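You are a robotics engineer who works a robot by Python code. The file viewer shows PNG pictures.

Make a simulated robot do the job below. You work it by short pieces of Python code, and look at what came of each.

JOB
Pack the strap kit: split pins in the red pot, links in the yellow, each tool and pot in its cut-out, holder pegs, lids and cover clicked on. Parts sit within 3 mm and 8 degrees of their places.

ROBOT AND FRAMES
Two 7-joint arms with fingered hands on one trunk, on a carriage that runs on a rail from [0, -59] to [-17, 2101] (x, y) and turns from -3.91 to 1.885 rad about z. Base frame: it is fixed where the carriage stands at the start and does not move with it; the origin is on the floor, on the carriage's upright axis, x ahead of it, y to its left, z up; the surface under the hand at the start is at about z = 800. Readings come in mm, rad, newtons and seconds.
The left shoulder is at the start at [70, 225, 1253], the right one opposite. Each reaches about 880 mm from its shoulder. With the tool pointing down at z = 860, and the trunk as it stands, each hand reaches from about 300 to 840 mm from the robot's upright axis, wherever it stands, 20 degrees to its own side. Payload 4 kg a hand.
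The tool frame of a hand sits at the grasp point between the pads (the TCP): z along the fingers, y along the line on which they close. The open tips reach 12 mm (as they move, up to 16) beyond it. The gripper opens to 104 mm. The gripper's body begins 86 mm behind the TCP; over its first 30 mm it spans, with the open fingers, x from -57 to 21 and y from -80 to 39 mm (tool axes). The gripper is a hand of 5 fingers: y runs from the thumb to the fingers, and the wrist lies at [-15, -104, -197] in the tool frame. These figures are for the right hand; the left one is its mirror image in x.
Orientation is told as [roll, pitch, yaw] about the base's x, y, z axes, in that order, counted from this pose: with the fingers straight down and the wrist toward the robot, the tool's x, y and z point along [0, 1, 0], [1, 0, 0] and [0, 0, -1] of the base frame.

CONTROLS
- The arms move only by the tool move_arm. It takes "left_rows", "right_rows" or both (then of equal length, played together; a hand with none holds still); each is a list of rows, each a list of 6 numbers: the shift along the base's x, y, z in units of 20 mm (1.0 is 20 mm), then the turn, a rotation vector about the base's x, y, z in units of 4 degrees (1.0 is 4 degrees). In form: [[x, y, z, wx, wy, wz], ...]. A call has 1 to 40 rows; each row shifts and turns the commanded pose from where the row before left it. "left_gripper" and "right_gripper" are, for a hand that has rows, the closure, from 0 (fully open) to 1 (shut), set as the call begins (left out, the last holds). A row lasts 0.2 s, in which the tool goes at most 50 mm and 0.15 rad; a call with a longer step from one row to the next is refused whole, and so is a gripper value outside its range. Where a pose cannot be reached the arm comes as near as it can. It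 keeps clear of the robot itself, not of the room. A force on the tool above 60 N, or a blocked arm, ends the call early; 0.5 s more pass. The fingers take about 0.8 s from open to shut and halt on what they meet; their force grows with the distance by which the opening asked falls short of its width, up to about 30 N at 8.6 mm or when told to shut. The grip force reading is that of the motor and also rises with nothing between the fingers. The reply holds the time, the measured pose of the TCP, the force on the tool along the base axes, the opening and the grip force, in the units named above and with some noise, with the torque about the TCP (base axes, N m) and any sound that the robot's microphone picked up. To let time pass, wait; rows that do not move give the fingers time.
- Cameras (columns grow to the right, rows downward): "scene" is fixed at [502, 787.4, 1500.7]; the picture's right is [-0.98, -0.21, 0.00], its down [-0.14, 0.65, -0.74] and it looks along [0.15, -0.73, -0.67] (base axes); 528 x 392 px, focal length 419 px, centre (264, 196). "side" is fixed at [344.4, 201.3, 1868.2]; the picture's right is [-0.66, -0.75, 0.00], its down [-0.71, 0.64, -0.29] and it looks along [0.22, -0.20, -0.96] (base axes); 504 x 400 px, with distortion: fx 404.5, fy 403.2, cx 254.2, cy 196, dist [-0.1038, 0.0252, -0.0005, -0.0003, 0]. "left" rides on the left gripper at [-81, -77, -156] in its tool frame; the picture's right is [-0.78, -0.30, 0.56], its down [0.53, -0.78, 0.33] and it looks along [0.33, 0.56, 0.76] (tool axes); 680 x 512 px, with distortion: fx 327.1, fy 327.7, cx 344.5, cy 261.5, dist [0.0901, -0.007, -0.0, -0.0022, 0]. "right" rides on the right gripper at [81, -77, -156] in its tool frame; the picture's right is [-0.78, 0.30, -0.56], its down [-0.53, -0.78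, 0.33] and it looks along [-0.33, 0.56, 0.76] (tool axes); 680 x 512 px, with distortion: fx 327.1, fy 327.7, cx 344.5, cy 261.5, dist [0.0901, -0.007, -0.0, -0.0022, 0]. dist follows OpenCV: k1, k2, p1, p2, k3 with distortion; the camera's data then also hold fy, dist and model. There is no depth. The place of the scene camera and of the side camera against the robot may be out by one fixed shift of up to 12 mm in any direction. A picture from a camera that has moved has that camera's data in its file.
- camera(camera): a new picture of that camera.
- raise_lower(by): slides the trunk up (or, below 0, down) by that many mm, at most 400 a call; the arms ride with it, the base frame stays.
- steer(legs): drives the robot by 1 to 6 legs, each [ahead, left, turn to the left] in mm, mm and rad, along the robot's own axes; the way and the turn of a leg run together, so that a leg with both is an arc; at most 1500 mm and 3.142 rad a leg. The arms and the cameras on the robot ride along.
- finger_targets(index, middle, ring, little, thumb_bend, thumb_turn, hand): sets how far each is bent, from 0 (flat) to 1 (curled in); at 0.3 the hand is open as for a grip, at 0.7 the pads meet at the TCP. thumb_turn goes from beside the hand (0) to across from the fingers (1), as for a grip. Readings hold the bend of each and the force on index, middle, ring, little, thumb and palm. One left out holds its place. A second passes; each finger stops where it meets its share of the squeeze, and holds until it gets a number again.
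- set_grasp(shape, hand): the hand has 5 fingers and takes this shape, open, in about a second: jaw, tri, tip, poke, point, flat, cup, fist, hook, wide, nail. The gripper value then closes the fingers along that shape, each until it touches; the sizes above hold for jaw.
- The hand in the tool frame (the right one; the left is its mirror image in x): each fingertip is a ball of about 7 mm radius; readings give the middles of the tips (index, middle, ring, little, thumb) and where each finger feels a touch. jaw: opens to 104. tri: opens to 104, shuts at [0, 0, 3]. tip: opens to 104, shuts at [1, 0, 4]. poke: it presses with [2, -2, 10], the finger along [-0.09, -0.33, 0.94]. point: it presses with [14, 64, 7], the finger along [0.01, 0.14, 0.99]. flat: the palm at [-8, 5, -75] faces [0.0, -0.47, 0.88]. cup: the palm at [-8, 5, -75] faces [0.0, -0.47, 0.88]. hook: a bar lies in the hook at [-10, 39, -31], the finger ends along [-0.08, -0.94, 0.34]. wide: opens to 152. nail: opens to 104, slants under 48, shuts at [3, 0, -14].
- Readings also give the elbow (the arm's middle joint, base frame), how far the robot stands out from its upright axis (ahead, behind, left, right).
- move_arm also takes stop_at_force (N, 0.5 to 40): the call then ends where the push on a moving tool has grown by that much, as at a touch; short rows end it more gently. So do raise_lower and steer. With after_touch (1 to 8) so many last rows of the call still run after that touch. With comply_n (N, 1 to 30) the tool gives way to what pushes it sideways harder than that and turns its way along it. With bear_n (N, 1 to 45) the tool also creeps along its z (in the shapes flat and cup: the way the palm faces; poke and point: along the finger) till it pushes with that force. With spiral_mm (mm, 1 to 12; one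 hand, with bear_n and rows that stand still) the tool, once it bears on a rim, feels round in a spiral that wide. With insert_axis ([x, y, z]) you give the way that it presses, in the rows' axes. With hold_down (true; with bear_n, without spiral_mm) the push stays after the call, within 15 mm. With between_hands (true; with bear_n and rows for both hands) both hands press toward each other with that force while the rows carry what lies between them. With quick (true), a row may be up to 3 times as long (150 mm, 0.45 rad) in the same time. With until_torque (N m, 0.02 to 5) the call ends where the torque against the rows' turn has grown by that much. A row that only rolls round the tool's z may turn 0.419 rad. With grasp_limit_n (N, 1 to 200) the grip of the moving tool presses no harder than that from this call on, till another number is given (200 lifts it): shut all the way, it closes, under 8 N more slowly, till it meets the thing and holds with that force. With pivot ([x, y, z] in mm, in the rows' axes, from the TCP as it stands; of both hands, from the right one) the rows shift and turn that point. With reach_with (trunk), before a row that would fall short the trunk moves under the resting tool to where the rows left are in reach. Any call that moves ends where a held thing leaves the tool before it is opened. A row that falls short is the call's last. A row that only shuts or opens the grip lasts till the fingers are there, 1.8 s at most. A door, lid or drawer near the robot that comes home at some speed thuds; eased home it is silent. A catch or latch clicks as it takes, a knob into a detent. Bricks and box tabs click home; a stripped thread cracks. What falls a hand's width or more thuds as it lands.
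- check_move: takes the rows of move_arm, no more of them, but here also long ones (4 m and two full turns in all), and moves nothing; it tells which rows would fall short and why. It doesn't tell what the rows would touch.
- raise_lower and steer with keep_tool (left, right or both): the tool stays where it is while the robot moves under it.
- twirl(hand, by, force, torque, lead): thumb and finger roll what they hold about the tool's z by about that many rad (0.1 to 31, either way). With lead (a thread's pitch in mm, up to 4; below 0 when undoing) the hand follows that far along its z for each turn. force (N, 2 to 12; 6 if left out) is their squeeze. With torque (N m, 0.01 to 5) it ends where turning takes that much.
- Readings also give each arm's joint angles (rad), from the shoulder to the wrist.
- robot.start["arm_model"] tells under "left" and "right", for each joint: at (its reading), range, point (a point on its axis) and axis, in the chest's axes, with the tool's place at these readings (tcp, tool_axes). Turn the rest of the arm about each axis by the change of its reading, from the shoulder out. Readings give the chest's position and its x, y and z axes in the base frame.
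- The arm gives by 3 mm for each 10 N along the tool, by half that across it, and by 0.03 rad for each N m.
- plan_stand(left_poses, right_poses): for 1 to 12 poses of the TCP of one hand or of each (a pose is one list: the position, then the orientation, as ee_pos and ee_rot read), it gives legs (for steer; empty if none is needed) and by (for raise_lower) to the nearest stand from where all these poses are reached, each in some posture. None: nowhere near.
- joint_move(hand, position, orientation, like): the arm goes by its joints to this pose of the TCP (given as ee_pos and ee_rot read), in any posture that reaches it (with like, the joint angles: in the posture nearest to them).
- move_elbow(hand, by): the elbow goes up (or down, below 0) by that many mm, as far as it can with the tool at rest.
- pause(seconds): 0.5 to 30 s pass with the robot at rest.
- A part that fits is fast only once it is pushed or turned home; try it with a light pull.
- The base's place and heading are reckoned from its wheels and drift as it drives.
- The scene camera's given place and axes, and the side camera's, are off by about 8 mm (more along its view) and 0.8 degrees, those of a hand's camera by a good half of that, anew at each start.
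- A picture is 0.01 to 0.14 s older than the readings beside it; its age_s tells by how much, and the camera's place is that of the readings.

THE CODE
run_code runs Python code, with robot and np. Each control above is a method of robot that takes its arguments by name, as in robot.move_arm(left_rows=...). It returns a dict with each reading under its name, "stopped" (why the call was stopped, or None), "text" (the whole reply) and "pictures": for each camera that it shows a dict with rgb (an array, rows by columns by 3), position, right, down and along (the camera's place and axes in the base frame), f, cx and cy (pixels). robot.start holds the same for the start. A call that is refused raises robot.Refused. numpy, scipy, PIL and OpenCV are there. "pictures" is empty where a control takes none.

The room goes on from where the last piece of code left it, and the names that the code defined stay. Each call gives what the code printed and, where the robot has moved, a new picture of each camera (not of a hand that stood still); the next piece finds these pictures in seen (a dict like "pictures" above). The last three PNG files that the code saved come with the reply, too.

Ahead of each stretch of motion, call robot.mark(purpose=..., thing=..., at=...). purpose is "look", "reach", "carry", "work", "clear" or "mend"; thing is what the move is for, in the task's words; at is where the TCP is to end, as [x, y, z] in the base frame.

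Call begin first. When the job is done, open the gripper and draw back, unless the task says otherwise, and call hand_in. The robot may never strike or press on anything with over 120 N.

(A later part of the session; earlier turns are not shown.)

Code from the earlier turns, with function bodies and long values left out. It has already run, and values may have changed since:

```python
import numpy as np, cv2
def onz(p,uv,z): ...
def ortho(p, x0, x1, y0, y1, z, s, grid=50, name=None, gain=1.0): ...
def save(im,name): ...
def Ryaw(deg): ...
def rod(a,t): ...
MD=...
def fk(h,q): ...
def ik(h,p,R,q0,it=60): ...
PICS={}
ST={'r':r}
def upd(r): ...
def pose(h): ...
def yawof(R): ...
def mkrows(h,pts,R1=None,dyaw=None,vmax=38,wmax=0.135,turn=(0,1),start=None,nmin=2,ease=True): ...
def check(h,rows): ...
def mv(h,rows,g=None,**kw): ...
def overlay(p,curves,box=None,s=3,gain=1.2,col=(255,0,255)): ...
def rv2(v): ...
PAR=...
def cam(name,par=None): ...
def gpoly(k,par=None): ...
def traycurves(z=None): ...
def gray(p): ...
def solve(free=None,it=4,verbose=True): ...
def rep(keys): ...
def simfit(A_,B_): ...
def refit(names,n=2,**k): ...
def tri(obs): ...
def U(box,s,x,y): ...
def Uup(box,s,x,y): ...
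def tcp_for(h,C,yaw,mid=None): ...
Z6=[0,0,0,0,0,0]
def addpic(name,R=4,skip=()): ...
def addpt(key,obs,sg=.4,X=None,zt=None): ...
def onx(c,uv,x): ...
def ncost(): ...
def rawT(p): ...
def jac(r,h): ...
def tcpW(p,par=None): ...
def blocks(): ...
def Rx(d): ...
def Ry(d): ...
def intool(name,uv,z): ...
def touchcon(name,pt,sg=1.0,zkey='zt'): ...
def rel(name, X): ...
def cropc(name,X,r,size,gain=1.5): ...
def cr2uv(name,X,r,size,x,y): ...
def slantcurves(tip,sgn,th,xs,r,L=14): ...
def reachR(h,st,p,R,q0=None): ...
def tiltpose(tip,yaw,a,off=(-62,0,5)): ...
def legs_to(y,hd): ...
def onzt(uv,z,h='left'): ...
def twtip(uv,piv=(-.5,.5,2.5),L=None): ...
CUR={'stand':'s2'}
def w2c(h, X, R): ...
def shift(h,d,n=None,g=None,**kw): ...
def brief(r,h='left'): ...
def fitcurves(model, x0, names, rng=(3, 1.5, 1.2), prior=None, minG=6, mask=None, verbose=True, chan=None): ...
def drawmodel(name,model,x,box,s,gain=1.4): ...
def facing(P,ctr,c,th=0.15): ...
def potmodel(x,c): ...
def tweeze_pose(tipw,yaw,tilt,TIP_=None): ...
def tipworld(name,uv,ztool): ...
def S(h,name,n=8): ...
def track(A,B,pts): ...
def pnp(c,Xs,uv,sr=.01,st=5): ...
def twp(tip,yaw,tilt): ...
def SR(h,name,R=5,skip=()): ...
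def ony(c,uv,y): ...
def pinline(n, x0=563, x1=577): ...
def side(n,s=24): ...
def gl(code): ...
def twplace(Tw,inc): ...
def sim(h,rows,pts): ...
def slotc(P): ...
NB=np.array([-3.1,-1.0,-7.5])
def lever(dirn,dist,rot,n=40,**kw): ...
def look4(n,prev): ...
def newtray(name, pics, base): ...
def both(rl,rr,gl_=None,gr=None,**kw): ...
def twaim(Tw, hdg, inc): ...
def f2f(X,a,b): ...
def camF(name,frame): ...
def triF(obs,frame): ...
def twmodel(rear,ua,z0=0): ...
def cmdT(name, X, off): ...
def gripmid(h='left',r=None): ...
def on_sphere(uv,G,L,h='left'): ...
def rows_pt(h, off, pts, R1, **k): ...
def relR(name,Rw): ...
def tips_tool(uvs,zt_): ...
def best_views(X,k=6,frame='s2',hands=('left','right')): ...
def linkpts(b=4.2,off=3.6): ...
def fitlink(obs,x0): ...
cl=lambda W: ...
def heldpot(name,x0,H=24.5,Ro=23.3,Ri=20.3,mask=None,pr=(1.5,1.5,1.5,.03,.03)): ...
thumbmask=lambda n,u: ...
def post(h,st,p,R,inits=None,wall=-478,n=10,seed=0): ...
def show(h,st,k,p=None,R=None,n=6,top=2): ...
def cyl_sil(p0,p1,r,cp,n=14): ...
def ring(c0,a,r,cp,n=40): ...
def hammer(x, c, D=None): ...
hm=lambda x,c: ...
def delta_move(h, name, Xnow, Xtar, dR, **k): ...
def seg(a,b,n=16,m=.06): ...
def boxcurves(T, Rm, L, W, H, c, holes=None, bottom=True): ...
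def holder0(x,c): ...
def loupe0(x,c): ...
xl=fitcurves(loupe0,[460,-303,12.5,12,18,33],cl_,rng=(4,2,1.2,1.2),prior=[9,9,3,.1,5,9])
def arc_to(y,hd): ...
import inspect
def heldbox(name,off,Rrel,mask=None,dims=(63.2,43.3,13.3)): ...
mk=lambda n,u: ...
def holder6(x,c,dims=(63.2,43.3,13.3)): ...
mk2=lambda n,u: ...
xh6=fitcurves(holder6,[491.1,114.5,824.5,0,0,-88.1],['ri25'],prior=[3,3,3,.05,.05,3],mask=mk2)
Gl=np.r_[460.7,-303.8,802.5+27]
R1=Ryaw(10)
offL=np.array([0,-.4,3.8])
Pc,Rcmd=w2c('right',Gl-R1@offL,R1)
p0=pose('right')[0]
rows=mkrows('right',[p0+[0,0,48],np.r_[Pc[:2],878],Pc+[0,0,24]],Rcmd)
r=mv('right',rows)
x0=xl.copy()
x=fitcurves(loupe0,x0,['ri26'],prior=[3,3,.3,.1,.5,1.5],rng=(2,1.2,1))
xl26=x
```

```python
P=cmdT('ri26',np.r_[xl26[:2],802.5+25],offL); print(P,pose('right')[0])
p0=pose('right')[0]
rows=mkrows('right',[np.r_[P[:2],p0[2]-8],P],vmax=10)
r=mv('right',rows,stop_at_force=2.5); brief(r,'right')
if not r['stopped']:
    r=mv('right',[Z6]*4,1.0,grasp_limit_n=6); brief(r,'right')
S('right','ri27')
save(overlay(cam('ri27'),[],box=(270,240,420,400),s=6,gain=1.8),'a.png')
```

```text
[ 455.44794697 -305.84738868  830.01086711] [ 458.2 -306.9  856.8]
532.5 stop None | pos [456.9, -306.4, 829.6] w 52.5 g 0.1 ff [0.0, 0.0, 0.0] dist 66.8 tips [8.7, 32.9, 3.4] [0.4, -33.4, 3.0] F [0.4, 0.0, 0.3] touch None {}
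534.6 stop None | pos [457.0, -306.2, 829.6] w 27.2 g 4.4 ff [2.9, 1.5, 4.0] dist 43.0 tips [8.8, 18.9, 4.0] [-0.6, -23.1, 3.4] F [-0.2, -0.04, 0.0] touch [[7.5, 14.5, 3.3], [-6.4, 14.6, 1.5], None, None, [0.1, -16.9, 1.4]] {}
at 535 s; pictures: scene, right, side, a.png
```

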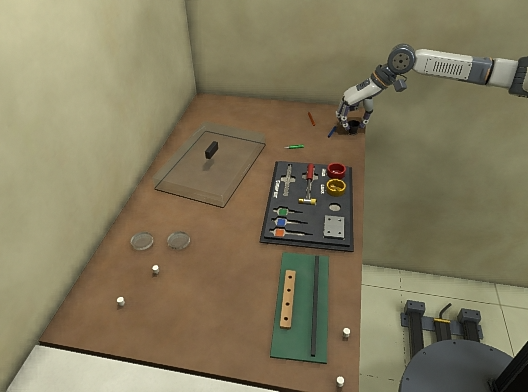

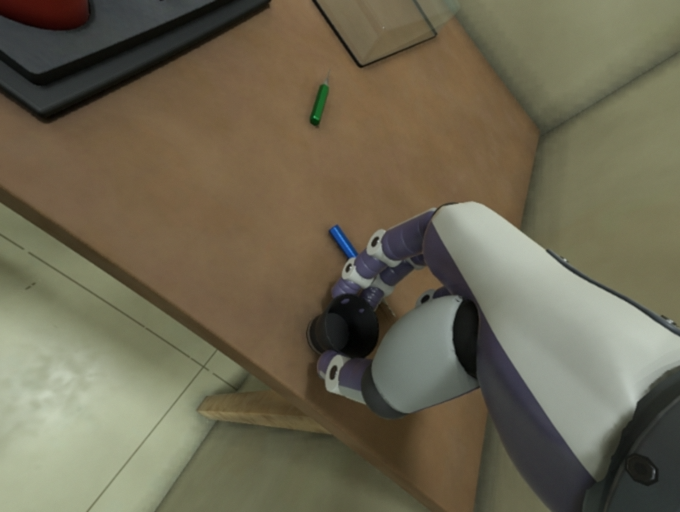

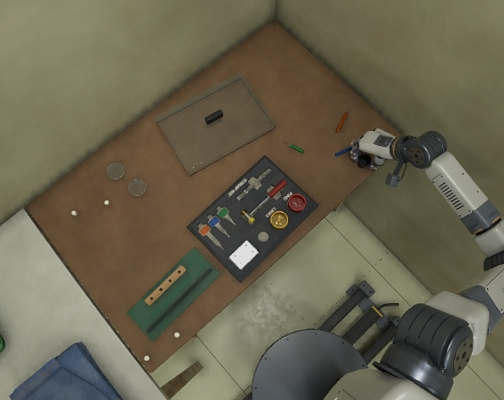

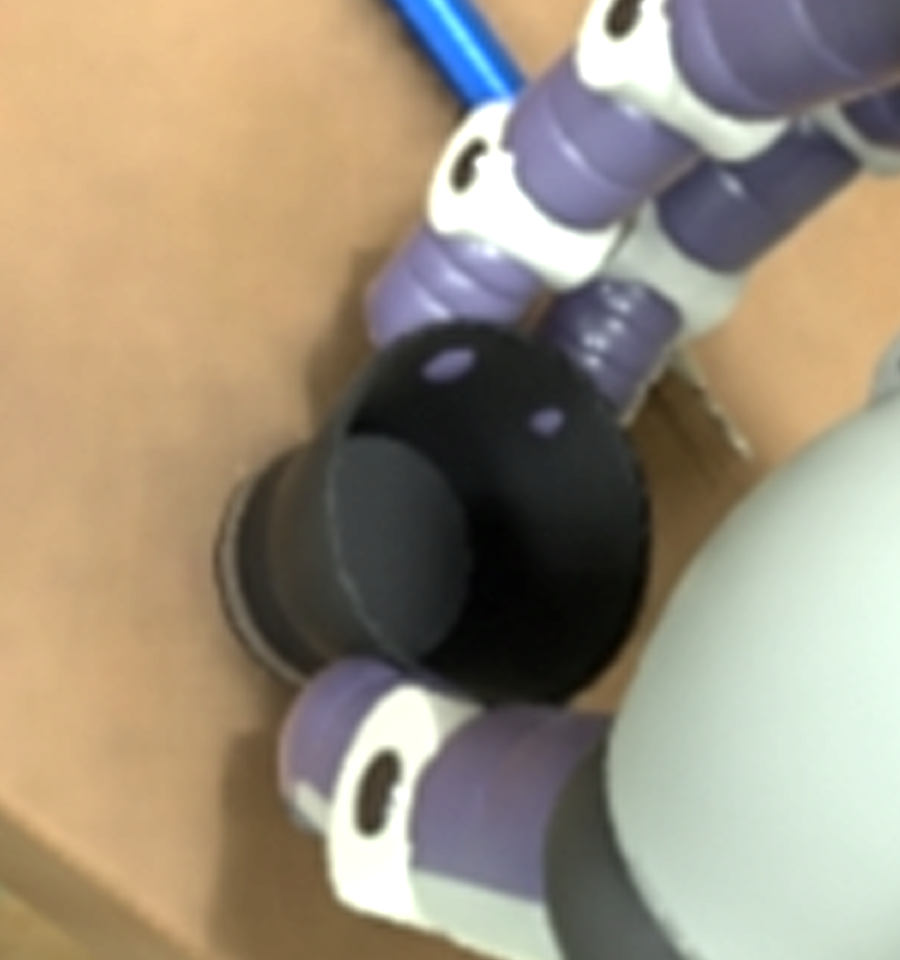

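```python
mkL=lambda n,u: not(u[1]>349 and u[0]>318 and u[0]<356) and not (u[1]<303 and u[0]>328)
x0=xl26.copy(); x0[:2]=(tcpW(PICS['ri27'])[0]+tcpW(PICS['ri27'])[1]@np.array([0,-1.2,3.8]))[:2]; x0[2]=12.5
x=fitcurves(loupe0,x0,['ri27'],prior=[3,3,.3,.1,.3,1],rng=(2,1.2,1),mask=mkL); xl27=x
save(overlay(cam('ri27'),[m[0] for m in loupe0(x,cam('ri27'))],box=(295,280,390,375),s=9,gain=2.2),'b.png')
lc=PAR['circ_lo'][:2].copy()
Ct=f2f(np.r_[lc,821.5],'T2','s2')
off,T1,R1=delta_move('right','ri27',np.r_[x[:2],802.5],Ct,rod(np.array([0,0,1.]),np.radians(-3))); offLo=off.copy(); print(off,T1)
p0=pose('right')[0]+pose('right')[1]@off
rows=rows_pt('right',off,[p0+[0,0,56],np.r_[T1[:2],p0[2]+60],T1],R1)
print(len(rows),check('right',rows)[:30]); print(sim('right',rows,[off])[:,0].round().tolist())
```

```text
fit [460.09, -303.74, 12.54, 12.0, 18.15, 33.98] n 43 med 0.12
[-0.57026506  0.27982864 28.8484803 ] [485.58584388  42.08404177 819.75074853]
13 every row is in reach
right fi
[[457.0, -307.0, 817.0], [458.0, -296.0, 846.0], [461.0, -261.0, 857.0], [464.0, -225.0, 858.0], [467.0, -189.0, 858.0], [470.0, -153.0, 859.0], [473.0, -117.0, 859.0], [476.0, -81.0, 859.0], [479.0, -45.0, 860.0], [481.0, -8.0, 860.0], [484.0, 27.0, 854.0], [486.0, 42.0, 832.0], [486.0, 42.0, 820.0]]
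at 535 s; pictures: scene, side, b.png
```

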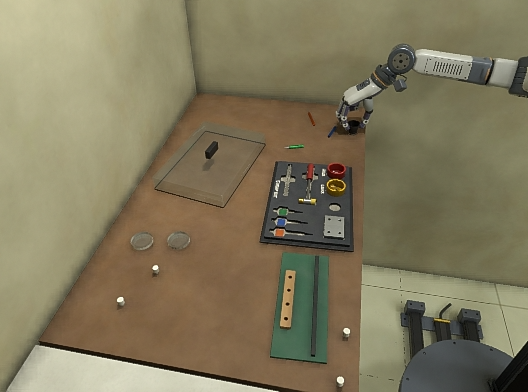

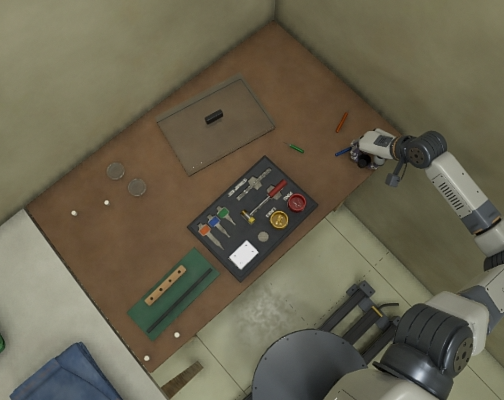

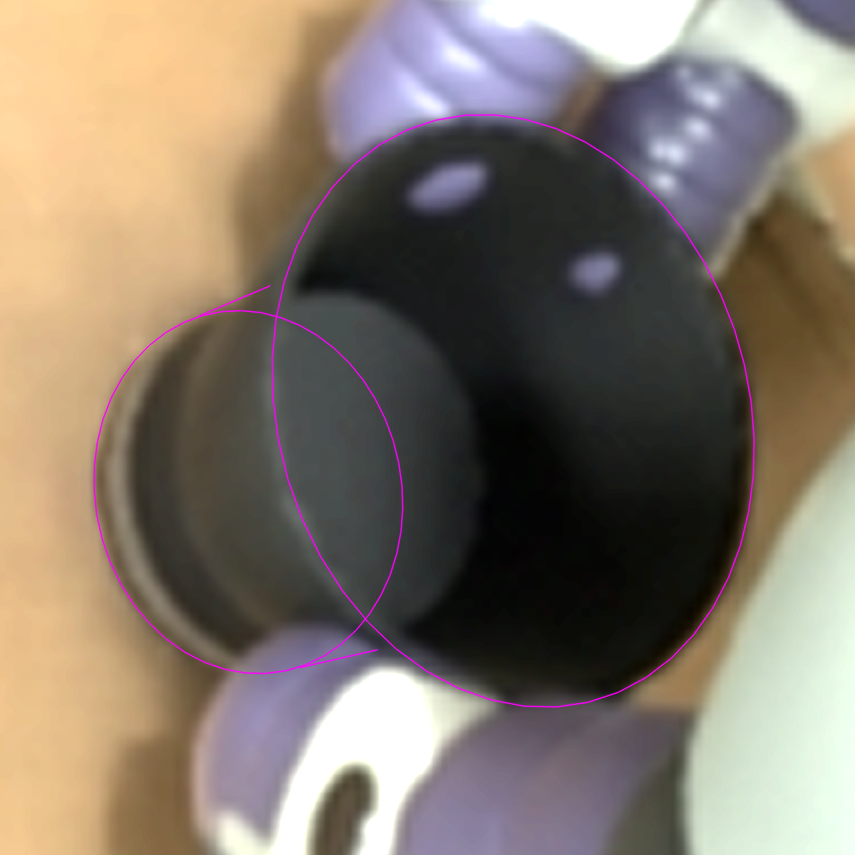

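```python
robot.mark(purpose='carry',thing='loupe',at=[485.6,42.1,837.0])
r=mv('right',rows); brief(r,'right')
CUR['stand']='T2'
SR('right','ri28',skip=('ye','re','tw','ha','ho','lo'))
def heldloupe(name,mask=mkL):
    t,R=tcpW(PICS[name]); a=np.linspace(0,2*np.pi,48)
    def model(x,c):
        Rt=rv2([x[3],x[4],0]); f=lambda r_,h: t+(offLo+x[:3]+np.c_[r_*np.cos(a),r_*np.sin(a),np.full(48,-h)]@Rt.T)@R.T
        ctr=t+R@(offLo+x[:3]); A_,D_=f(18.15,34),f(12.54,.3)
        return [(A_,0,facing(A_,ctr,c)<.1),(D_,0,facing(D_,ctr,c)>.2)]
    x=fitcurves(model,np.zeros(5),[name],prior=[1.5,1.5,.7,.04,.04],mask=mask,rng=(2,1.2,1))
    return x,t+R@(offLo+x[:3]),[m[0] for m in model(x,cam(name))]
x,B,cv=heldloupe('ri28'); print(B,lc)
save(overlay(cam('ri28'),cv+traycurves(),box=(260,250,420,400),s=6,gain=2),'a.png')
```

```text
537.7 stop None | pos [484.7, 43.6, 846.1] w 27.5 g 6.2 ff [4.0, 1.9, 5.7] dist 42.2 tips [8.8, 18.9, 4.0] [-0.3, -22.3, 2.7] F [-0.8, -0.2, -0.1] touch [[6.9, 15.1, 3.1], [-6.4, 15.5, 2.6], None, None, [-0.3, -17.0, 0.9]] {}
ri28 coarse [16.5 -4.   2. ] 121
ri28 coarse [19. -1.  0.] 120
ri28 [ 2.2980e-01 -1.6629e+00  3.4434e+00 -6.8000e-03  2.7000e-03 -3.0000e-04]
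fit [-1.74, 0.74, -0.01, -0.03, -0.07] n 28 med 0.24
[492.71122781  40.52525732 824.47466928] [493.31206149  42.5285396 ]
at 538 s; pictures: scene, right, side, a.png
```

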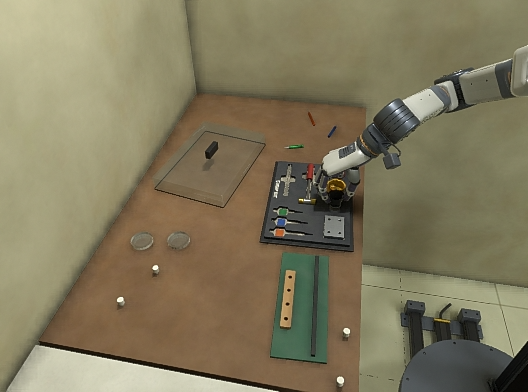

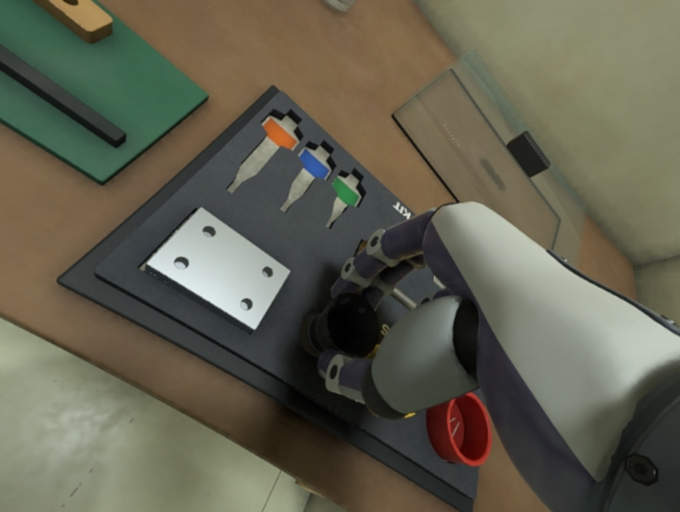

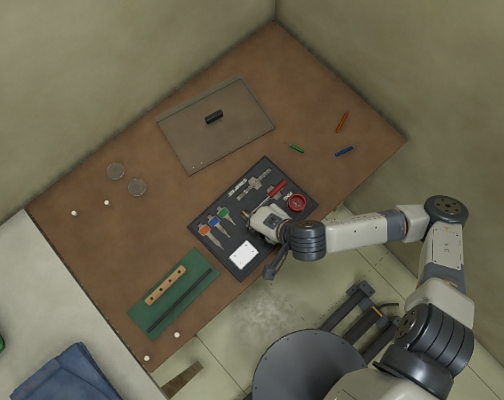

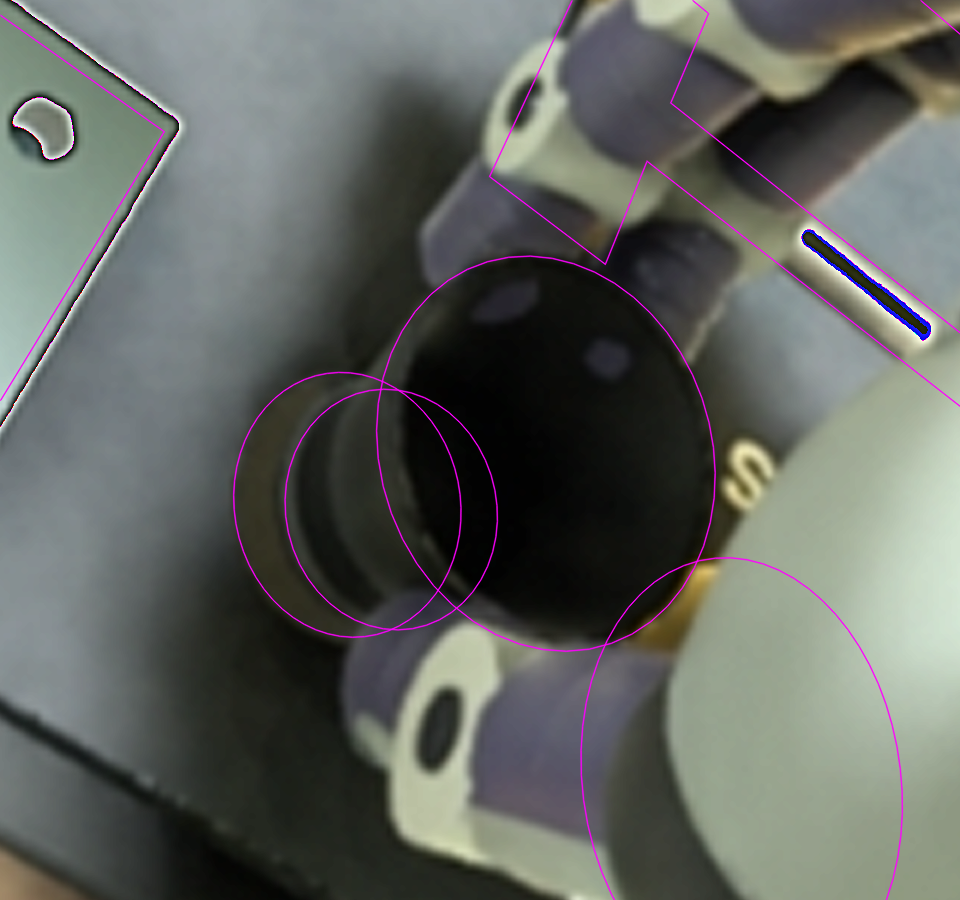

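```python
d=np.array([0.2,1.6,0])
rows=[list(np.r_[(d*.7+[0,0,-1.5])/20,0,0,0]),list(np.r_[(d*.3+[0,0,-2.5])/20,0,0,0])]+[[0,0,-3/20,0,0,0]]*3+[[0,0,-1.5/20,0,0,0]]*2
r=mv('right',rows,stop_at_force=2); brief(r,'right')
SR('right','ri29',skip=('ye','re','tw','ha','ho','lo'))
x,B,cv=heldloupe('ri29'); print(B,lc)
save(overlay(cam('ri29'),cv+traycurves(),box=(260,250,420,400),s=6,gain=2.0),'a.png')
```

```text
539.5 stop stopped in row 6 (right hand): the force on the tool changed by as much as was asked; the commanded pose now lies on the row's line, as far along as the tool got | pos [484.4, 45.1, 835.2] w 28.1 g 5.8 ff [4.0, 1.9, 5.7] dist 42.2 tips [8.8, 18.9, 4.0] [-0.3, -22.3, 2.7] F [0.3, -0.4, 1.6] touch [[6.4, 14.3, 2.5], [-6.8, 15.1, 2.0], None, None, [0.3, -17.7, 0.8]] {}
ri29 coarse [16.5 -4.5  1.5] 123
ri29 coarse [18.4 -1.   0. ] 123
ri29 [ 7.1310e-01 -1.5389e+00  3.2749e+00 -6.8000e-03  2.8000e-03 -2.0000e-04]
fit [0.75, 1.59, -0.03, -0.03, 0.04] n 19 med 0.33
[493.99086571  45.10987171 812.79319736] [493.31206149  42.5285396 ]
at 539 s; pictures: scene, right, side, a.png
```

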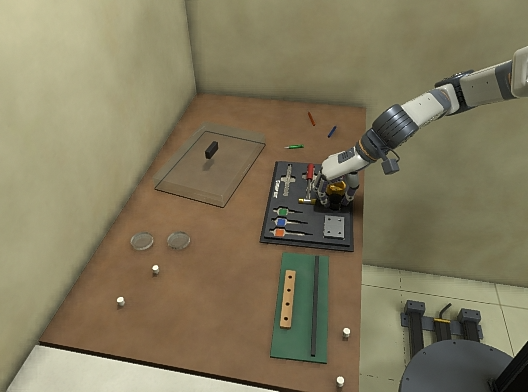

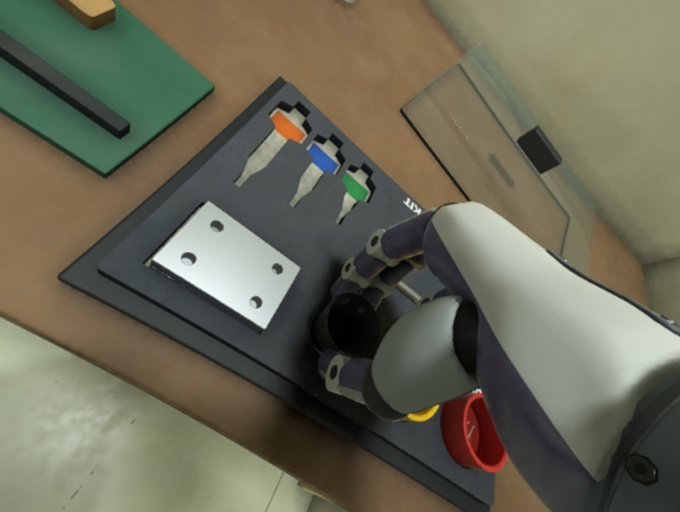

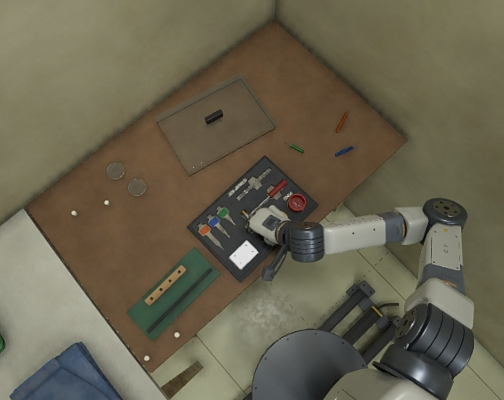

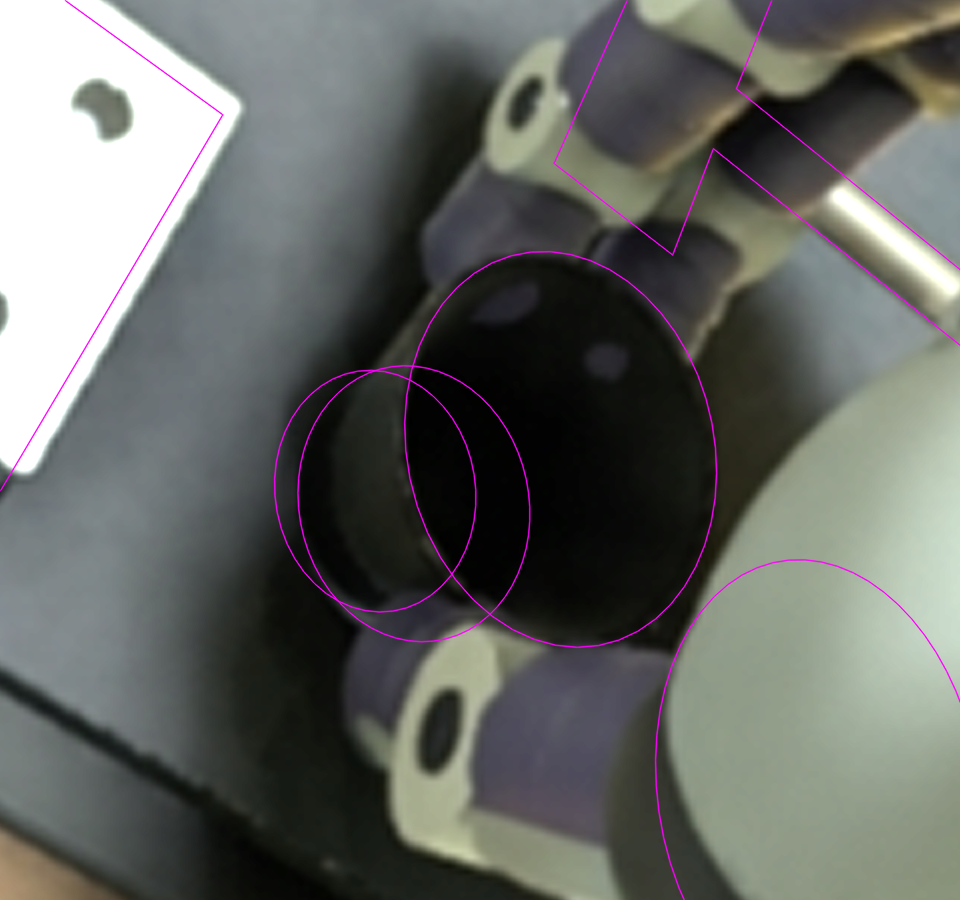

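```python
robot.mark(purpose='clear',thing='loupe',at=[500,20,885])
r=mv('right',[Z6]*2,1-48/104); brief(r,'right')
# punches from the earlier pictures
save(ortho(cam('ri17'),480,680,-360,-160,807,4,grid=20,gain=1.4),'a.png')
c=cam('si17'); save(ortho(c,480,680,-440,-160,807,3.5,grid=20,gain=1.4),'b.png')
for k in ('gr','bl','or'): print(k,gpoly(k).round(1).tolist())
```

```text
541.2 stop None | pos [484.5, 45.1, 835.1] w 47.8 g 0.0 ff [0.1, 0.0, 0.1] dist 62.7 tips [8.8, 30.8, 3.8] [0.3, -31.3, 2.6] F [0.03, 0.05, 0.23] touch None {}
gr [[639.4, 82.7], [640.0, 71.3], [628.6, 70.9], [624.8, 62.3], [604.8, 61.7], [600.4, 70.3], [592.9, 70.1], [578.7, 73.5], [567.5, 72.2], [566.7, 76.0], [578.3, 77.2], [592.4, 81.7], [600.2, 82.0], [603.9, 90.6], [624.0, 91.2], [628.1, 82.8]]
bl [[638.4, 117.3], [638.9, 105.3], [627.5, 105.0], [623.6, 96.3], [603.7, 95.7], [599.4, 104.2], [578.1, 103.5], [563.9, 106.9], [552.0, 106.4], [552.0, 110.7], [562.8, 110.8], [577.3, 115.2], [599.0, 115.9], [602.8, 124.6], [622.9, 125.2], [627.1, 116.7]]
or [[635.3, 150.9], [635.7, 139.3], [626.4, 139.0], [622.6, 130.3], [602.4, 129.6], [598.6, 138.2], [562.8, 137.1], [548.7, 140.4], [537.0, 139.9], [536.8, 144.5], [547.8, 144.1], [561.7, 148.7], [598.0, 149.8], [601.7, 158.7], [621.7, 159.2], [626.0, 150.7]]
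at 541 s; pictures: scene, right, side, a.png, b.png
```

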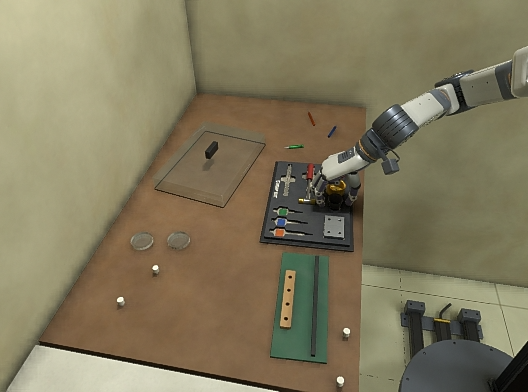

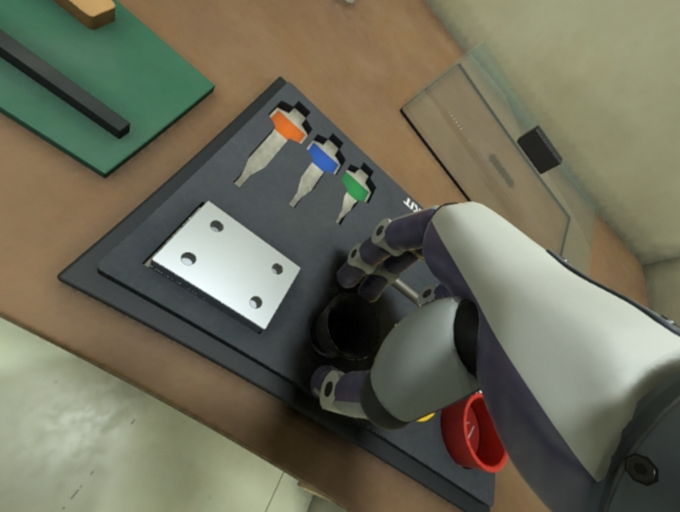

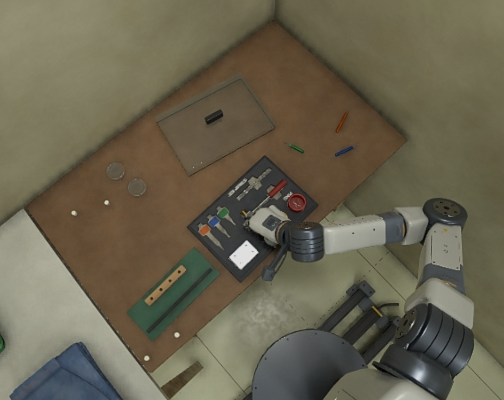

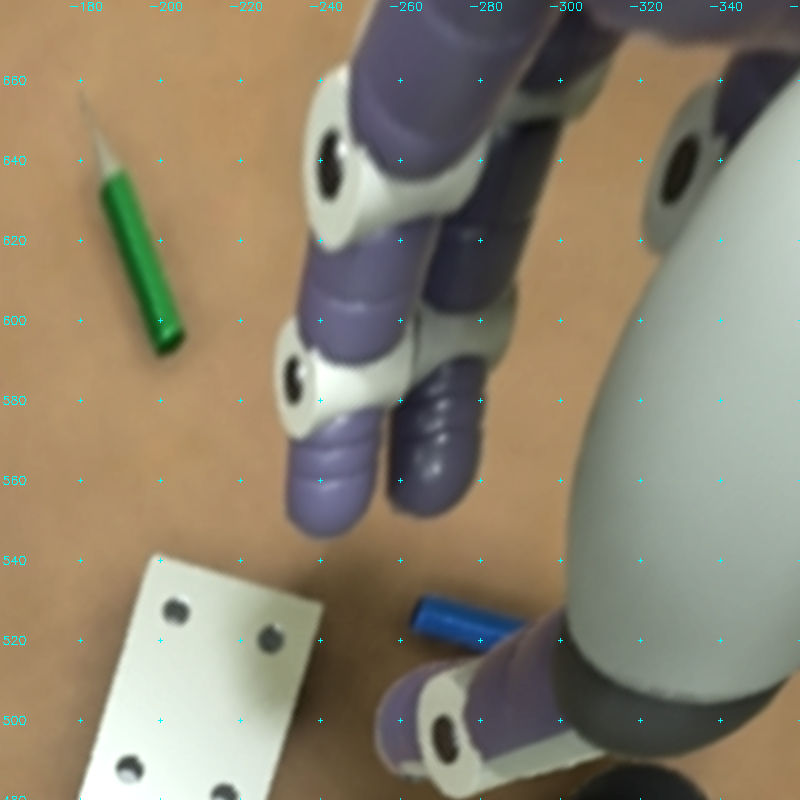

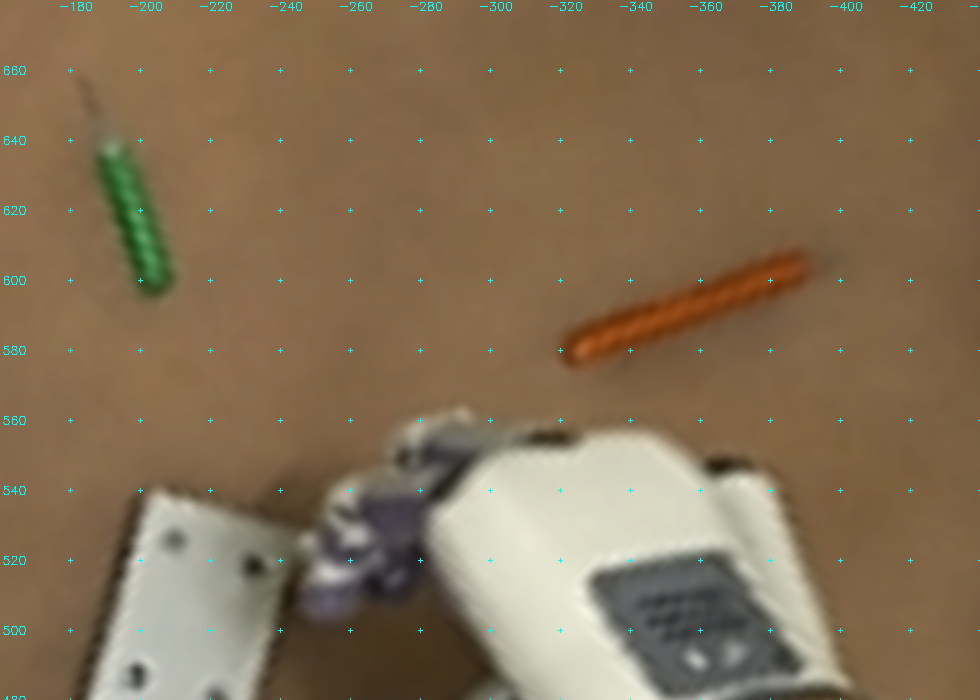

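```python
def chain(h,poses,start=None,step=90,ang=25):
    # long rows through (pos,yaw) list, for check_move
    p,R=pose(h) if start is None else start; y=yawof(R); rows=[]; idx=[]
    for P,Y in poses:
        P=np.array(P,float); n=max(1,int(np.ceil(max(np.linalg.norm(P-p)/step,abs(Y-y)/ang))))
        rows+=[[float(v) for v in np.r_[(P-p)/n/20,0,0,(Y-y)/n/4]]]*n; idx.append(len(rows)); p,y=P,Y
    return rows,idx
p0=pose('right')[0]
up0=(p0+[0,0,45],7)
seqs={'green':[up0,((610,-197,830),-71),((610,-197,792),-71),((610,-197,840),-71),((608,82,840),93),((608,82,808),93)],
'blue':[up0,((517,-297,830),-15),((517,-297,792),-15),((517,-297,850),-15),((600,116,850),-87),((600,116,808),-87)],
'orange':[up0,((590,-362,830),18),((590,-362,792),18),((590,-362,850),18),((590,150,850),-87),((590,150,808),-87)]}
for k,s in seqs.items():
    rows,idx=chain('right',s); print(k,idx,check('right',rows).split('right fingertips')[0])
print(ST['r']['right_joint angles'],MD['right']['rng'].tolist())
```

```text
green [1, 5, 6, 7, 14, 15] every row is in reach

blue [1, 5, 6, 7, 12, 13] every row is in reach

orange [1, 6, 7, 8, 14, 15] every row is in reach

[0.033, 0.96, -0.372, 2.302, 0.407, -1.365, 0.927] [[-1.15192, 2.96706], [-0.40143, 2.56563], [-2.56563, 2.56563], [0.03491, 2.51327], [-2.86234, 2.86234], [-2.00713, 2.00713], [-3.00197, 3.00197]]
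at 541 s; pictures: scene, side
```

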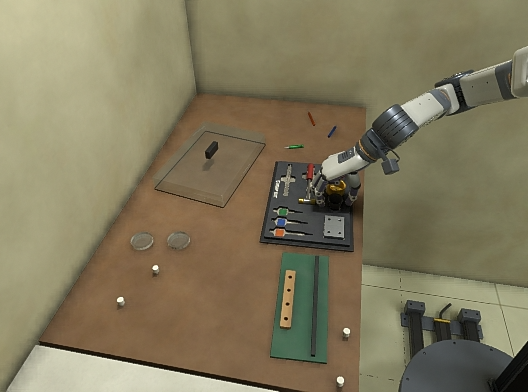

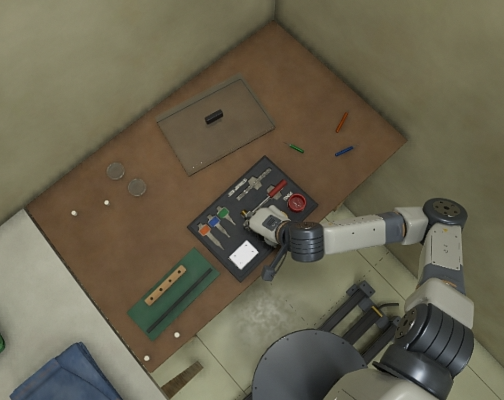

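```python
c=cam('ri26')
for uv in [(523,143),(507,215),(458,420),(441,505)]: print(onz(c,uv,802.5).round())
c=cam('si17')
for uv in [(274,20),(406,139)]: print(onz(c,uv,802.5).round())
r=ST['r']; C=np.array(r['chest axes']).T; cc=np.array(r['chest position'])
for P,Y in (((587,-358,792),18),((517,-297,792),-15)):
    q,ep,er,pts=ik('right',C.T@(np.array(P)-cc),C.T@Ryaw(Y),[-0.764,0.888,0.927,2.039,1.185,-1.161,-0.045]); print(q.round(2),ep,(pts@C.T+cc).round().tolist())
# size of the wrist housing as seen from above in si17
p=PICS['ri17']['r']; C=np.array(p['chest axes']).T; cc=np.array(p['chest position']); pts=fk('right',np.array(p['right_joint angles']))[2]@C.T+cc+[3,1.5,3]
print(pts.round())
save(ortho(cam('si17'),150,560,-420,-140,pts[5][2],2.2,grid=20),'a.png')
```

```text
[ 993. -456.  802.]
[ 792. -462.  802.]
[ 495. -459.  802.]
[ 433. -459.  802.]
[ 999. -459.  802.]
[ 429. -465.  802.]
[-0.14  1.15  0.19  1.05  1.65 -0.91 -0.82] 0.002641256541427645 [[104.0, 80.0, 1188.0], [122.0, 12.0, 1188.0], [139.0, -80.0, 1146.0], [199.0, -290.0, 1051.0], [288.0, -338.0, 1026.0], [492.0, -405.0, 989.0], [524.0, -394.0, 945.0]]
[-0.56  0.87  0.59  1.72  0.79 -0.95  0.34] 0.027014377542669568 [[104.0, 80.0, 1188.0], [122.0, 12.0, 1188.0], [107.0, -72.0, 1132.0], [92.0, -272.0, 1002.0], [195.0, -287.0, 990.0], [412.0, -284.0, 989.0], [444.0, -293.0, 945.0]]
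[[ 109.   80. 1191.]
 [ 126.   12. 1191.]
 [ 103.  -75. 1144.]
 [  66. -285. 1036.]
 [ 169. -289. 1052.]
 [ 379. -258. 1103.]
 [ 411. -252. 1060.]]
at 541 s; pictures: a.png
```

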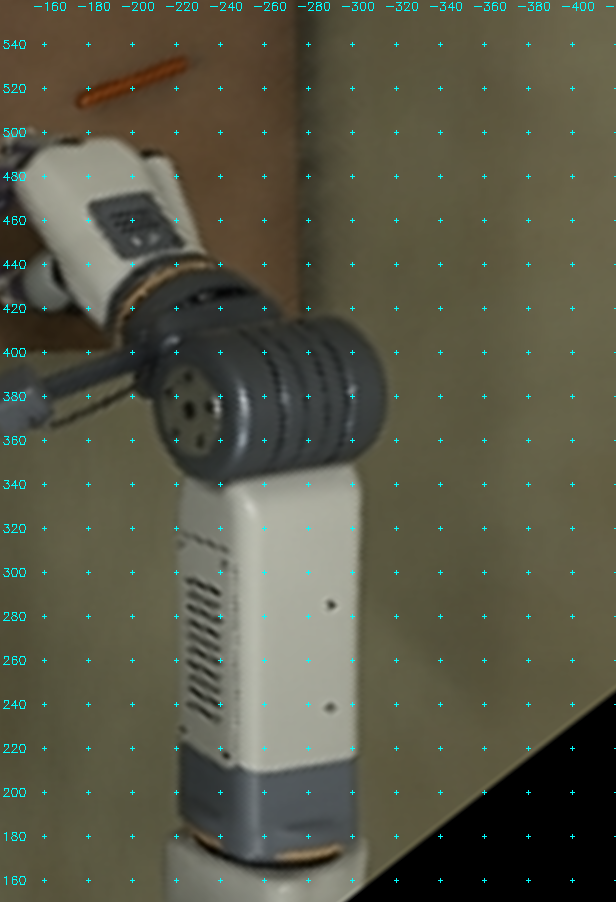

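```python
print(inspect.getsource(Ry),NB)
NBr=np.array([3,-1,-7.5])
def leanR(yaw,lean):
    # wrist leans toward +tool x by `lean` degrees
    R=Ryaw(yaw); ax=np.cross([0,0,1.],R[:,0]); return rod(ax,np.radians(lean))@R
R1=leanR(19.5,9); print(R1@[-15,-104,-197],Ryaw(19.5)@[-15,-104,-197])
CUR['stand']='s2'
Go=np.array([591.5,-357,802.5])
Pc,Rcmd=w2c('right',Go-R1@NBr,R1); print(Pc)
p0=pose('right')[0]
rows=mkrows('right',[p0+[0,0,48],np.r_[Pc[0]-15,Pc[1]+40,880],Pc+[0,0,50]],Rcmd,turn=(.1,1)); print(len(rows),check('right',rows)[:40])
robot.mark(purpose='reach',thing='orange punch',at=[float(v) for v in Pc])
r=mv('right',rows); brief(r,'right'); print(r['right_elbow'],r['right_joint angles'])
S('right','ri30')
save(ortho(cam('ri30'),540,660,-440,-300,807,7,grid=20,gain=1.4),'a.png')
```

```text
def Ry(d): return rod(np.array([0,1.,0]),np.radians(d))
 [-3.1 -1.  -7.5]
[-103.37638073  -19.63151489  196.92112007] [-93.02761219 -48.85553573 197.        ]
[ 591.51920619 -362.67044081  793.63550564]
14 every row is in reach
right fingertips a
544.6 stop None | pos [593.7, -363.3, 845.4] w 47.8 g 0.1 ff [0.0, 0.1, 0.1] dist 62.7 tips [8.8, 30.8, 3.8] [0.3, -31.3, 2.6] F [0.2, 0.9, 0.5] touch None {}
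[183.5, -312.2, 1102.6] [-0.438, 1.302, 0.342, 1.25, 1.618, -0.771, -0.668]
at 545 s; pictures: scene, right, side, a.png
```

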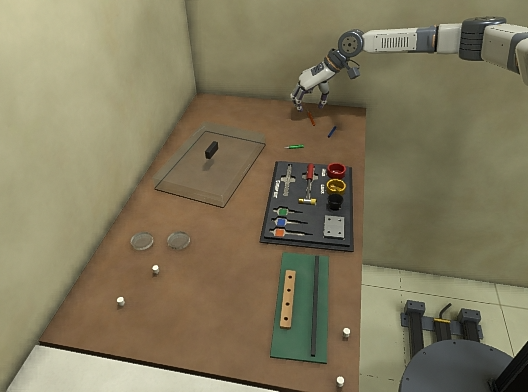

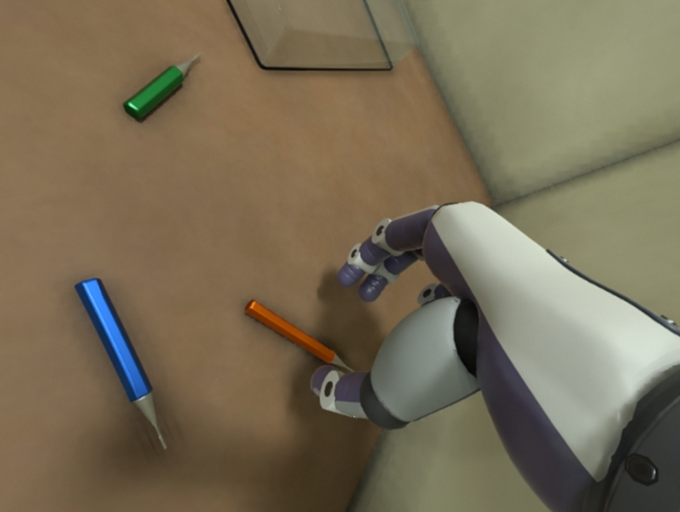

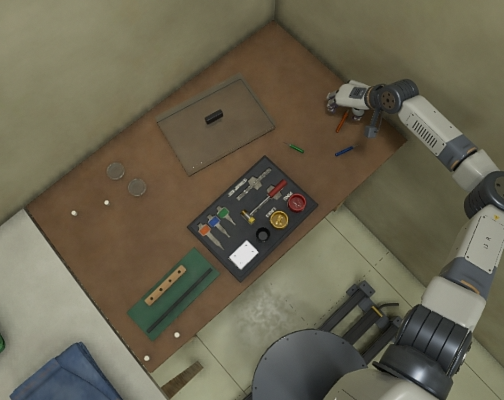

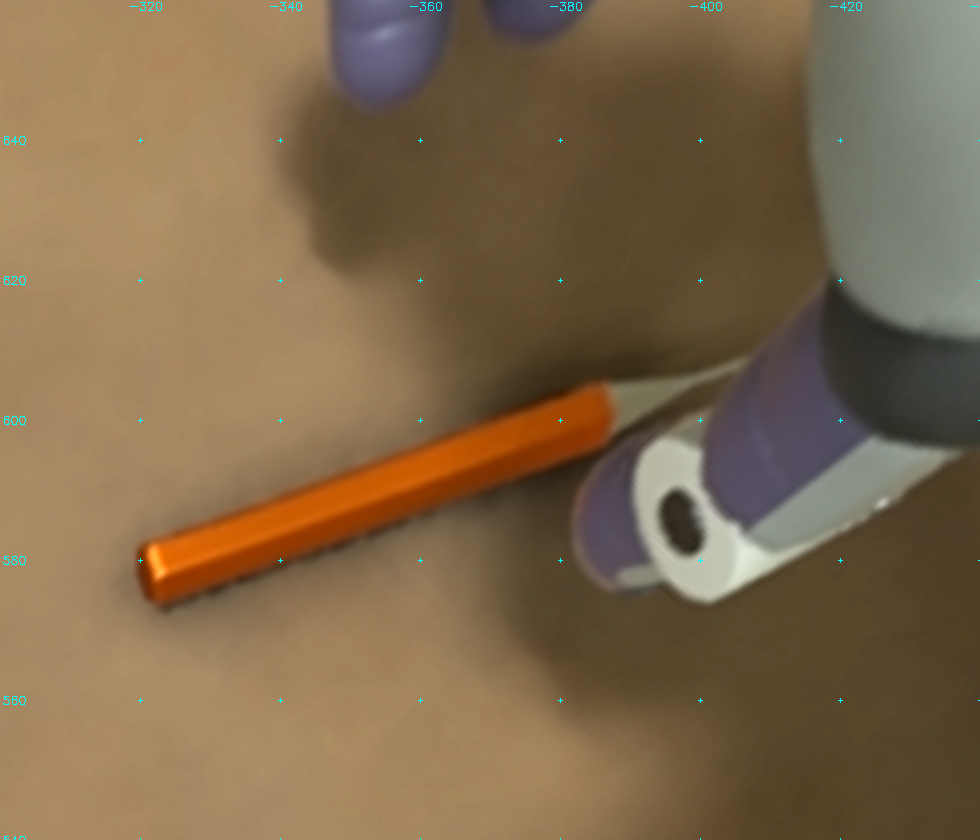

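```python
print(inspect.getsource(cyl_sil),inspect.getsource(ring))
def pdir(hd,pit): hd,pit=np.radians([hd,pit]); return np.array([np.cos(hd)*np.cos(pit),np.sin(hd)*np.cos(pit),np.sin(pit)])
def punchc(E,a,Lh,r,c,tip=True):
    cp=c['position']; Sh=E+a*Lh
    out=[(q,0) for q in cyl_sil(E+a*2,Sh-a*2,r,cp,22)]
    for P,sg in ((E,-1),(Sh,1)):
        Rg=ring(P,a,r*.93,cp,24); Rg=Rg[0] if isinstance(Rg,tuple) else Rg
        v=cp-P; vp=v-(v@a)*a; vp/=np.linalg.norm(vp); far=((Rg-P)@vp)/r
        seen_=(v@a)*sg>0
        out.append((Rg,0,(far<-.5) if (seen_ and sg<0) else (far>.5)))
    if tip:
        n=np.cross(a,cp-Sh); n/=np.linalg.norm(n)
        for s_ in (1,-1): out.append((seg(Sh+a*2+n*s_*3.1,Sh+a*12+n*s_*1.05,8,0),0))
    return out
def punch0(x,c): return punchc(np.r_[x[:2],802.5+4.0],pdir(x[2],0),x[3],x[4],c)
XP={}
for k,x0 in (('or',[578.3,-321.5,-70.5,69,4.4]),('bl',[526,-266,-104.6,57,4.4]),('gr',[593,-203,18,44,4.4])):
    XP[k]=fitcurves(punch0,np.array(x0,float),['ri30'],prior=[3,3,3,2,.4],rng=(4,2,1.2))
c=cam('ri30'); save(overlay(c,[m[0] for k in XP for m in punch0(XP[k],c)],box=(60,40,380,460),s=2.6),'a.png')
r=upd(robot.set_grasp(shape='nail',hand='right')); brief(r,'right')
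```

```text
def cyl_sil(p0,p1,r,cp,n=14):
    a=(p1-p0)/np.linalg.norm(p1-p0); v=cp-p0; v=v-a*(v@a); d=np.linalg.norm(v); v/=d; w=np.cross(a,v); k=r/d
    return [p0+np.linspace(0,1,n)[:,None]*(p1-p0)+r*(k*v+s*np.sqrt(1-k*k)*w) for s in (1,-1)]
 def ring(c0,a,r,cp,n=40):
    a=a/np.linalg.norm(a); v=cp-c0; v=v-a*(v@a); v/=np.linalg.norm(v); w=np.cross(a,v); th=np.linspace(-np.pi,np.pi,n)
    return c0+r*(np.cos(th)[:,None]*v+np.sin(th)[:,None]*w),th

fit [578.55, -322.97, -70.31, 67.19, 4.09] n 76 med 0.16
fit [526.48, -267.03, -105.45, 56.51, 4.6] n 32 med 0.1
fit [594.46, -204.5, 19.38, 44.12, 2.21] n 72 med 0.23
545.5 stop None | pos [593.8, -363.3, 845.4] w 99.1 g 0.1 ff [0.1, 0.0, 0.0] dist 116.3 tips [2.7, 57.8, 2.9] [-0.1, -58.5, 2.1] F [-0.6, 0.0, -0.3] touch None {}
at 545 s; pictures: scene, right, side, a.png
```

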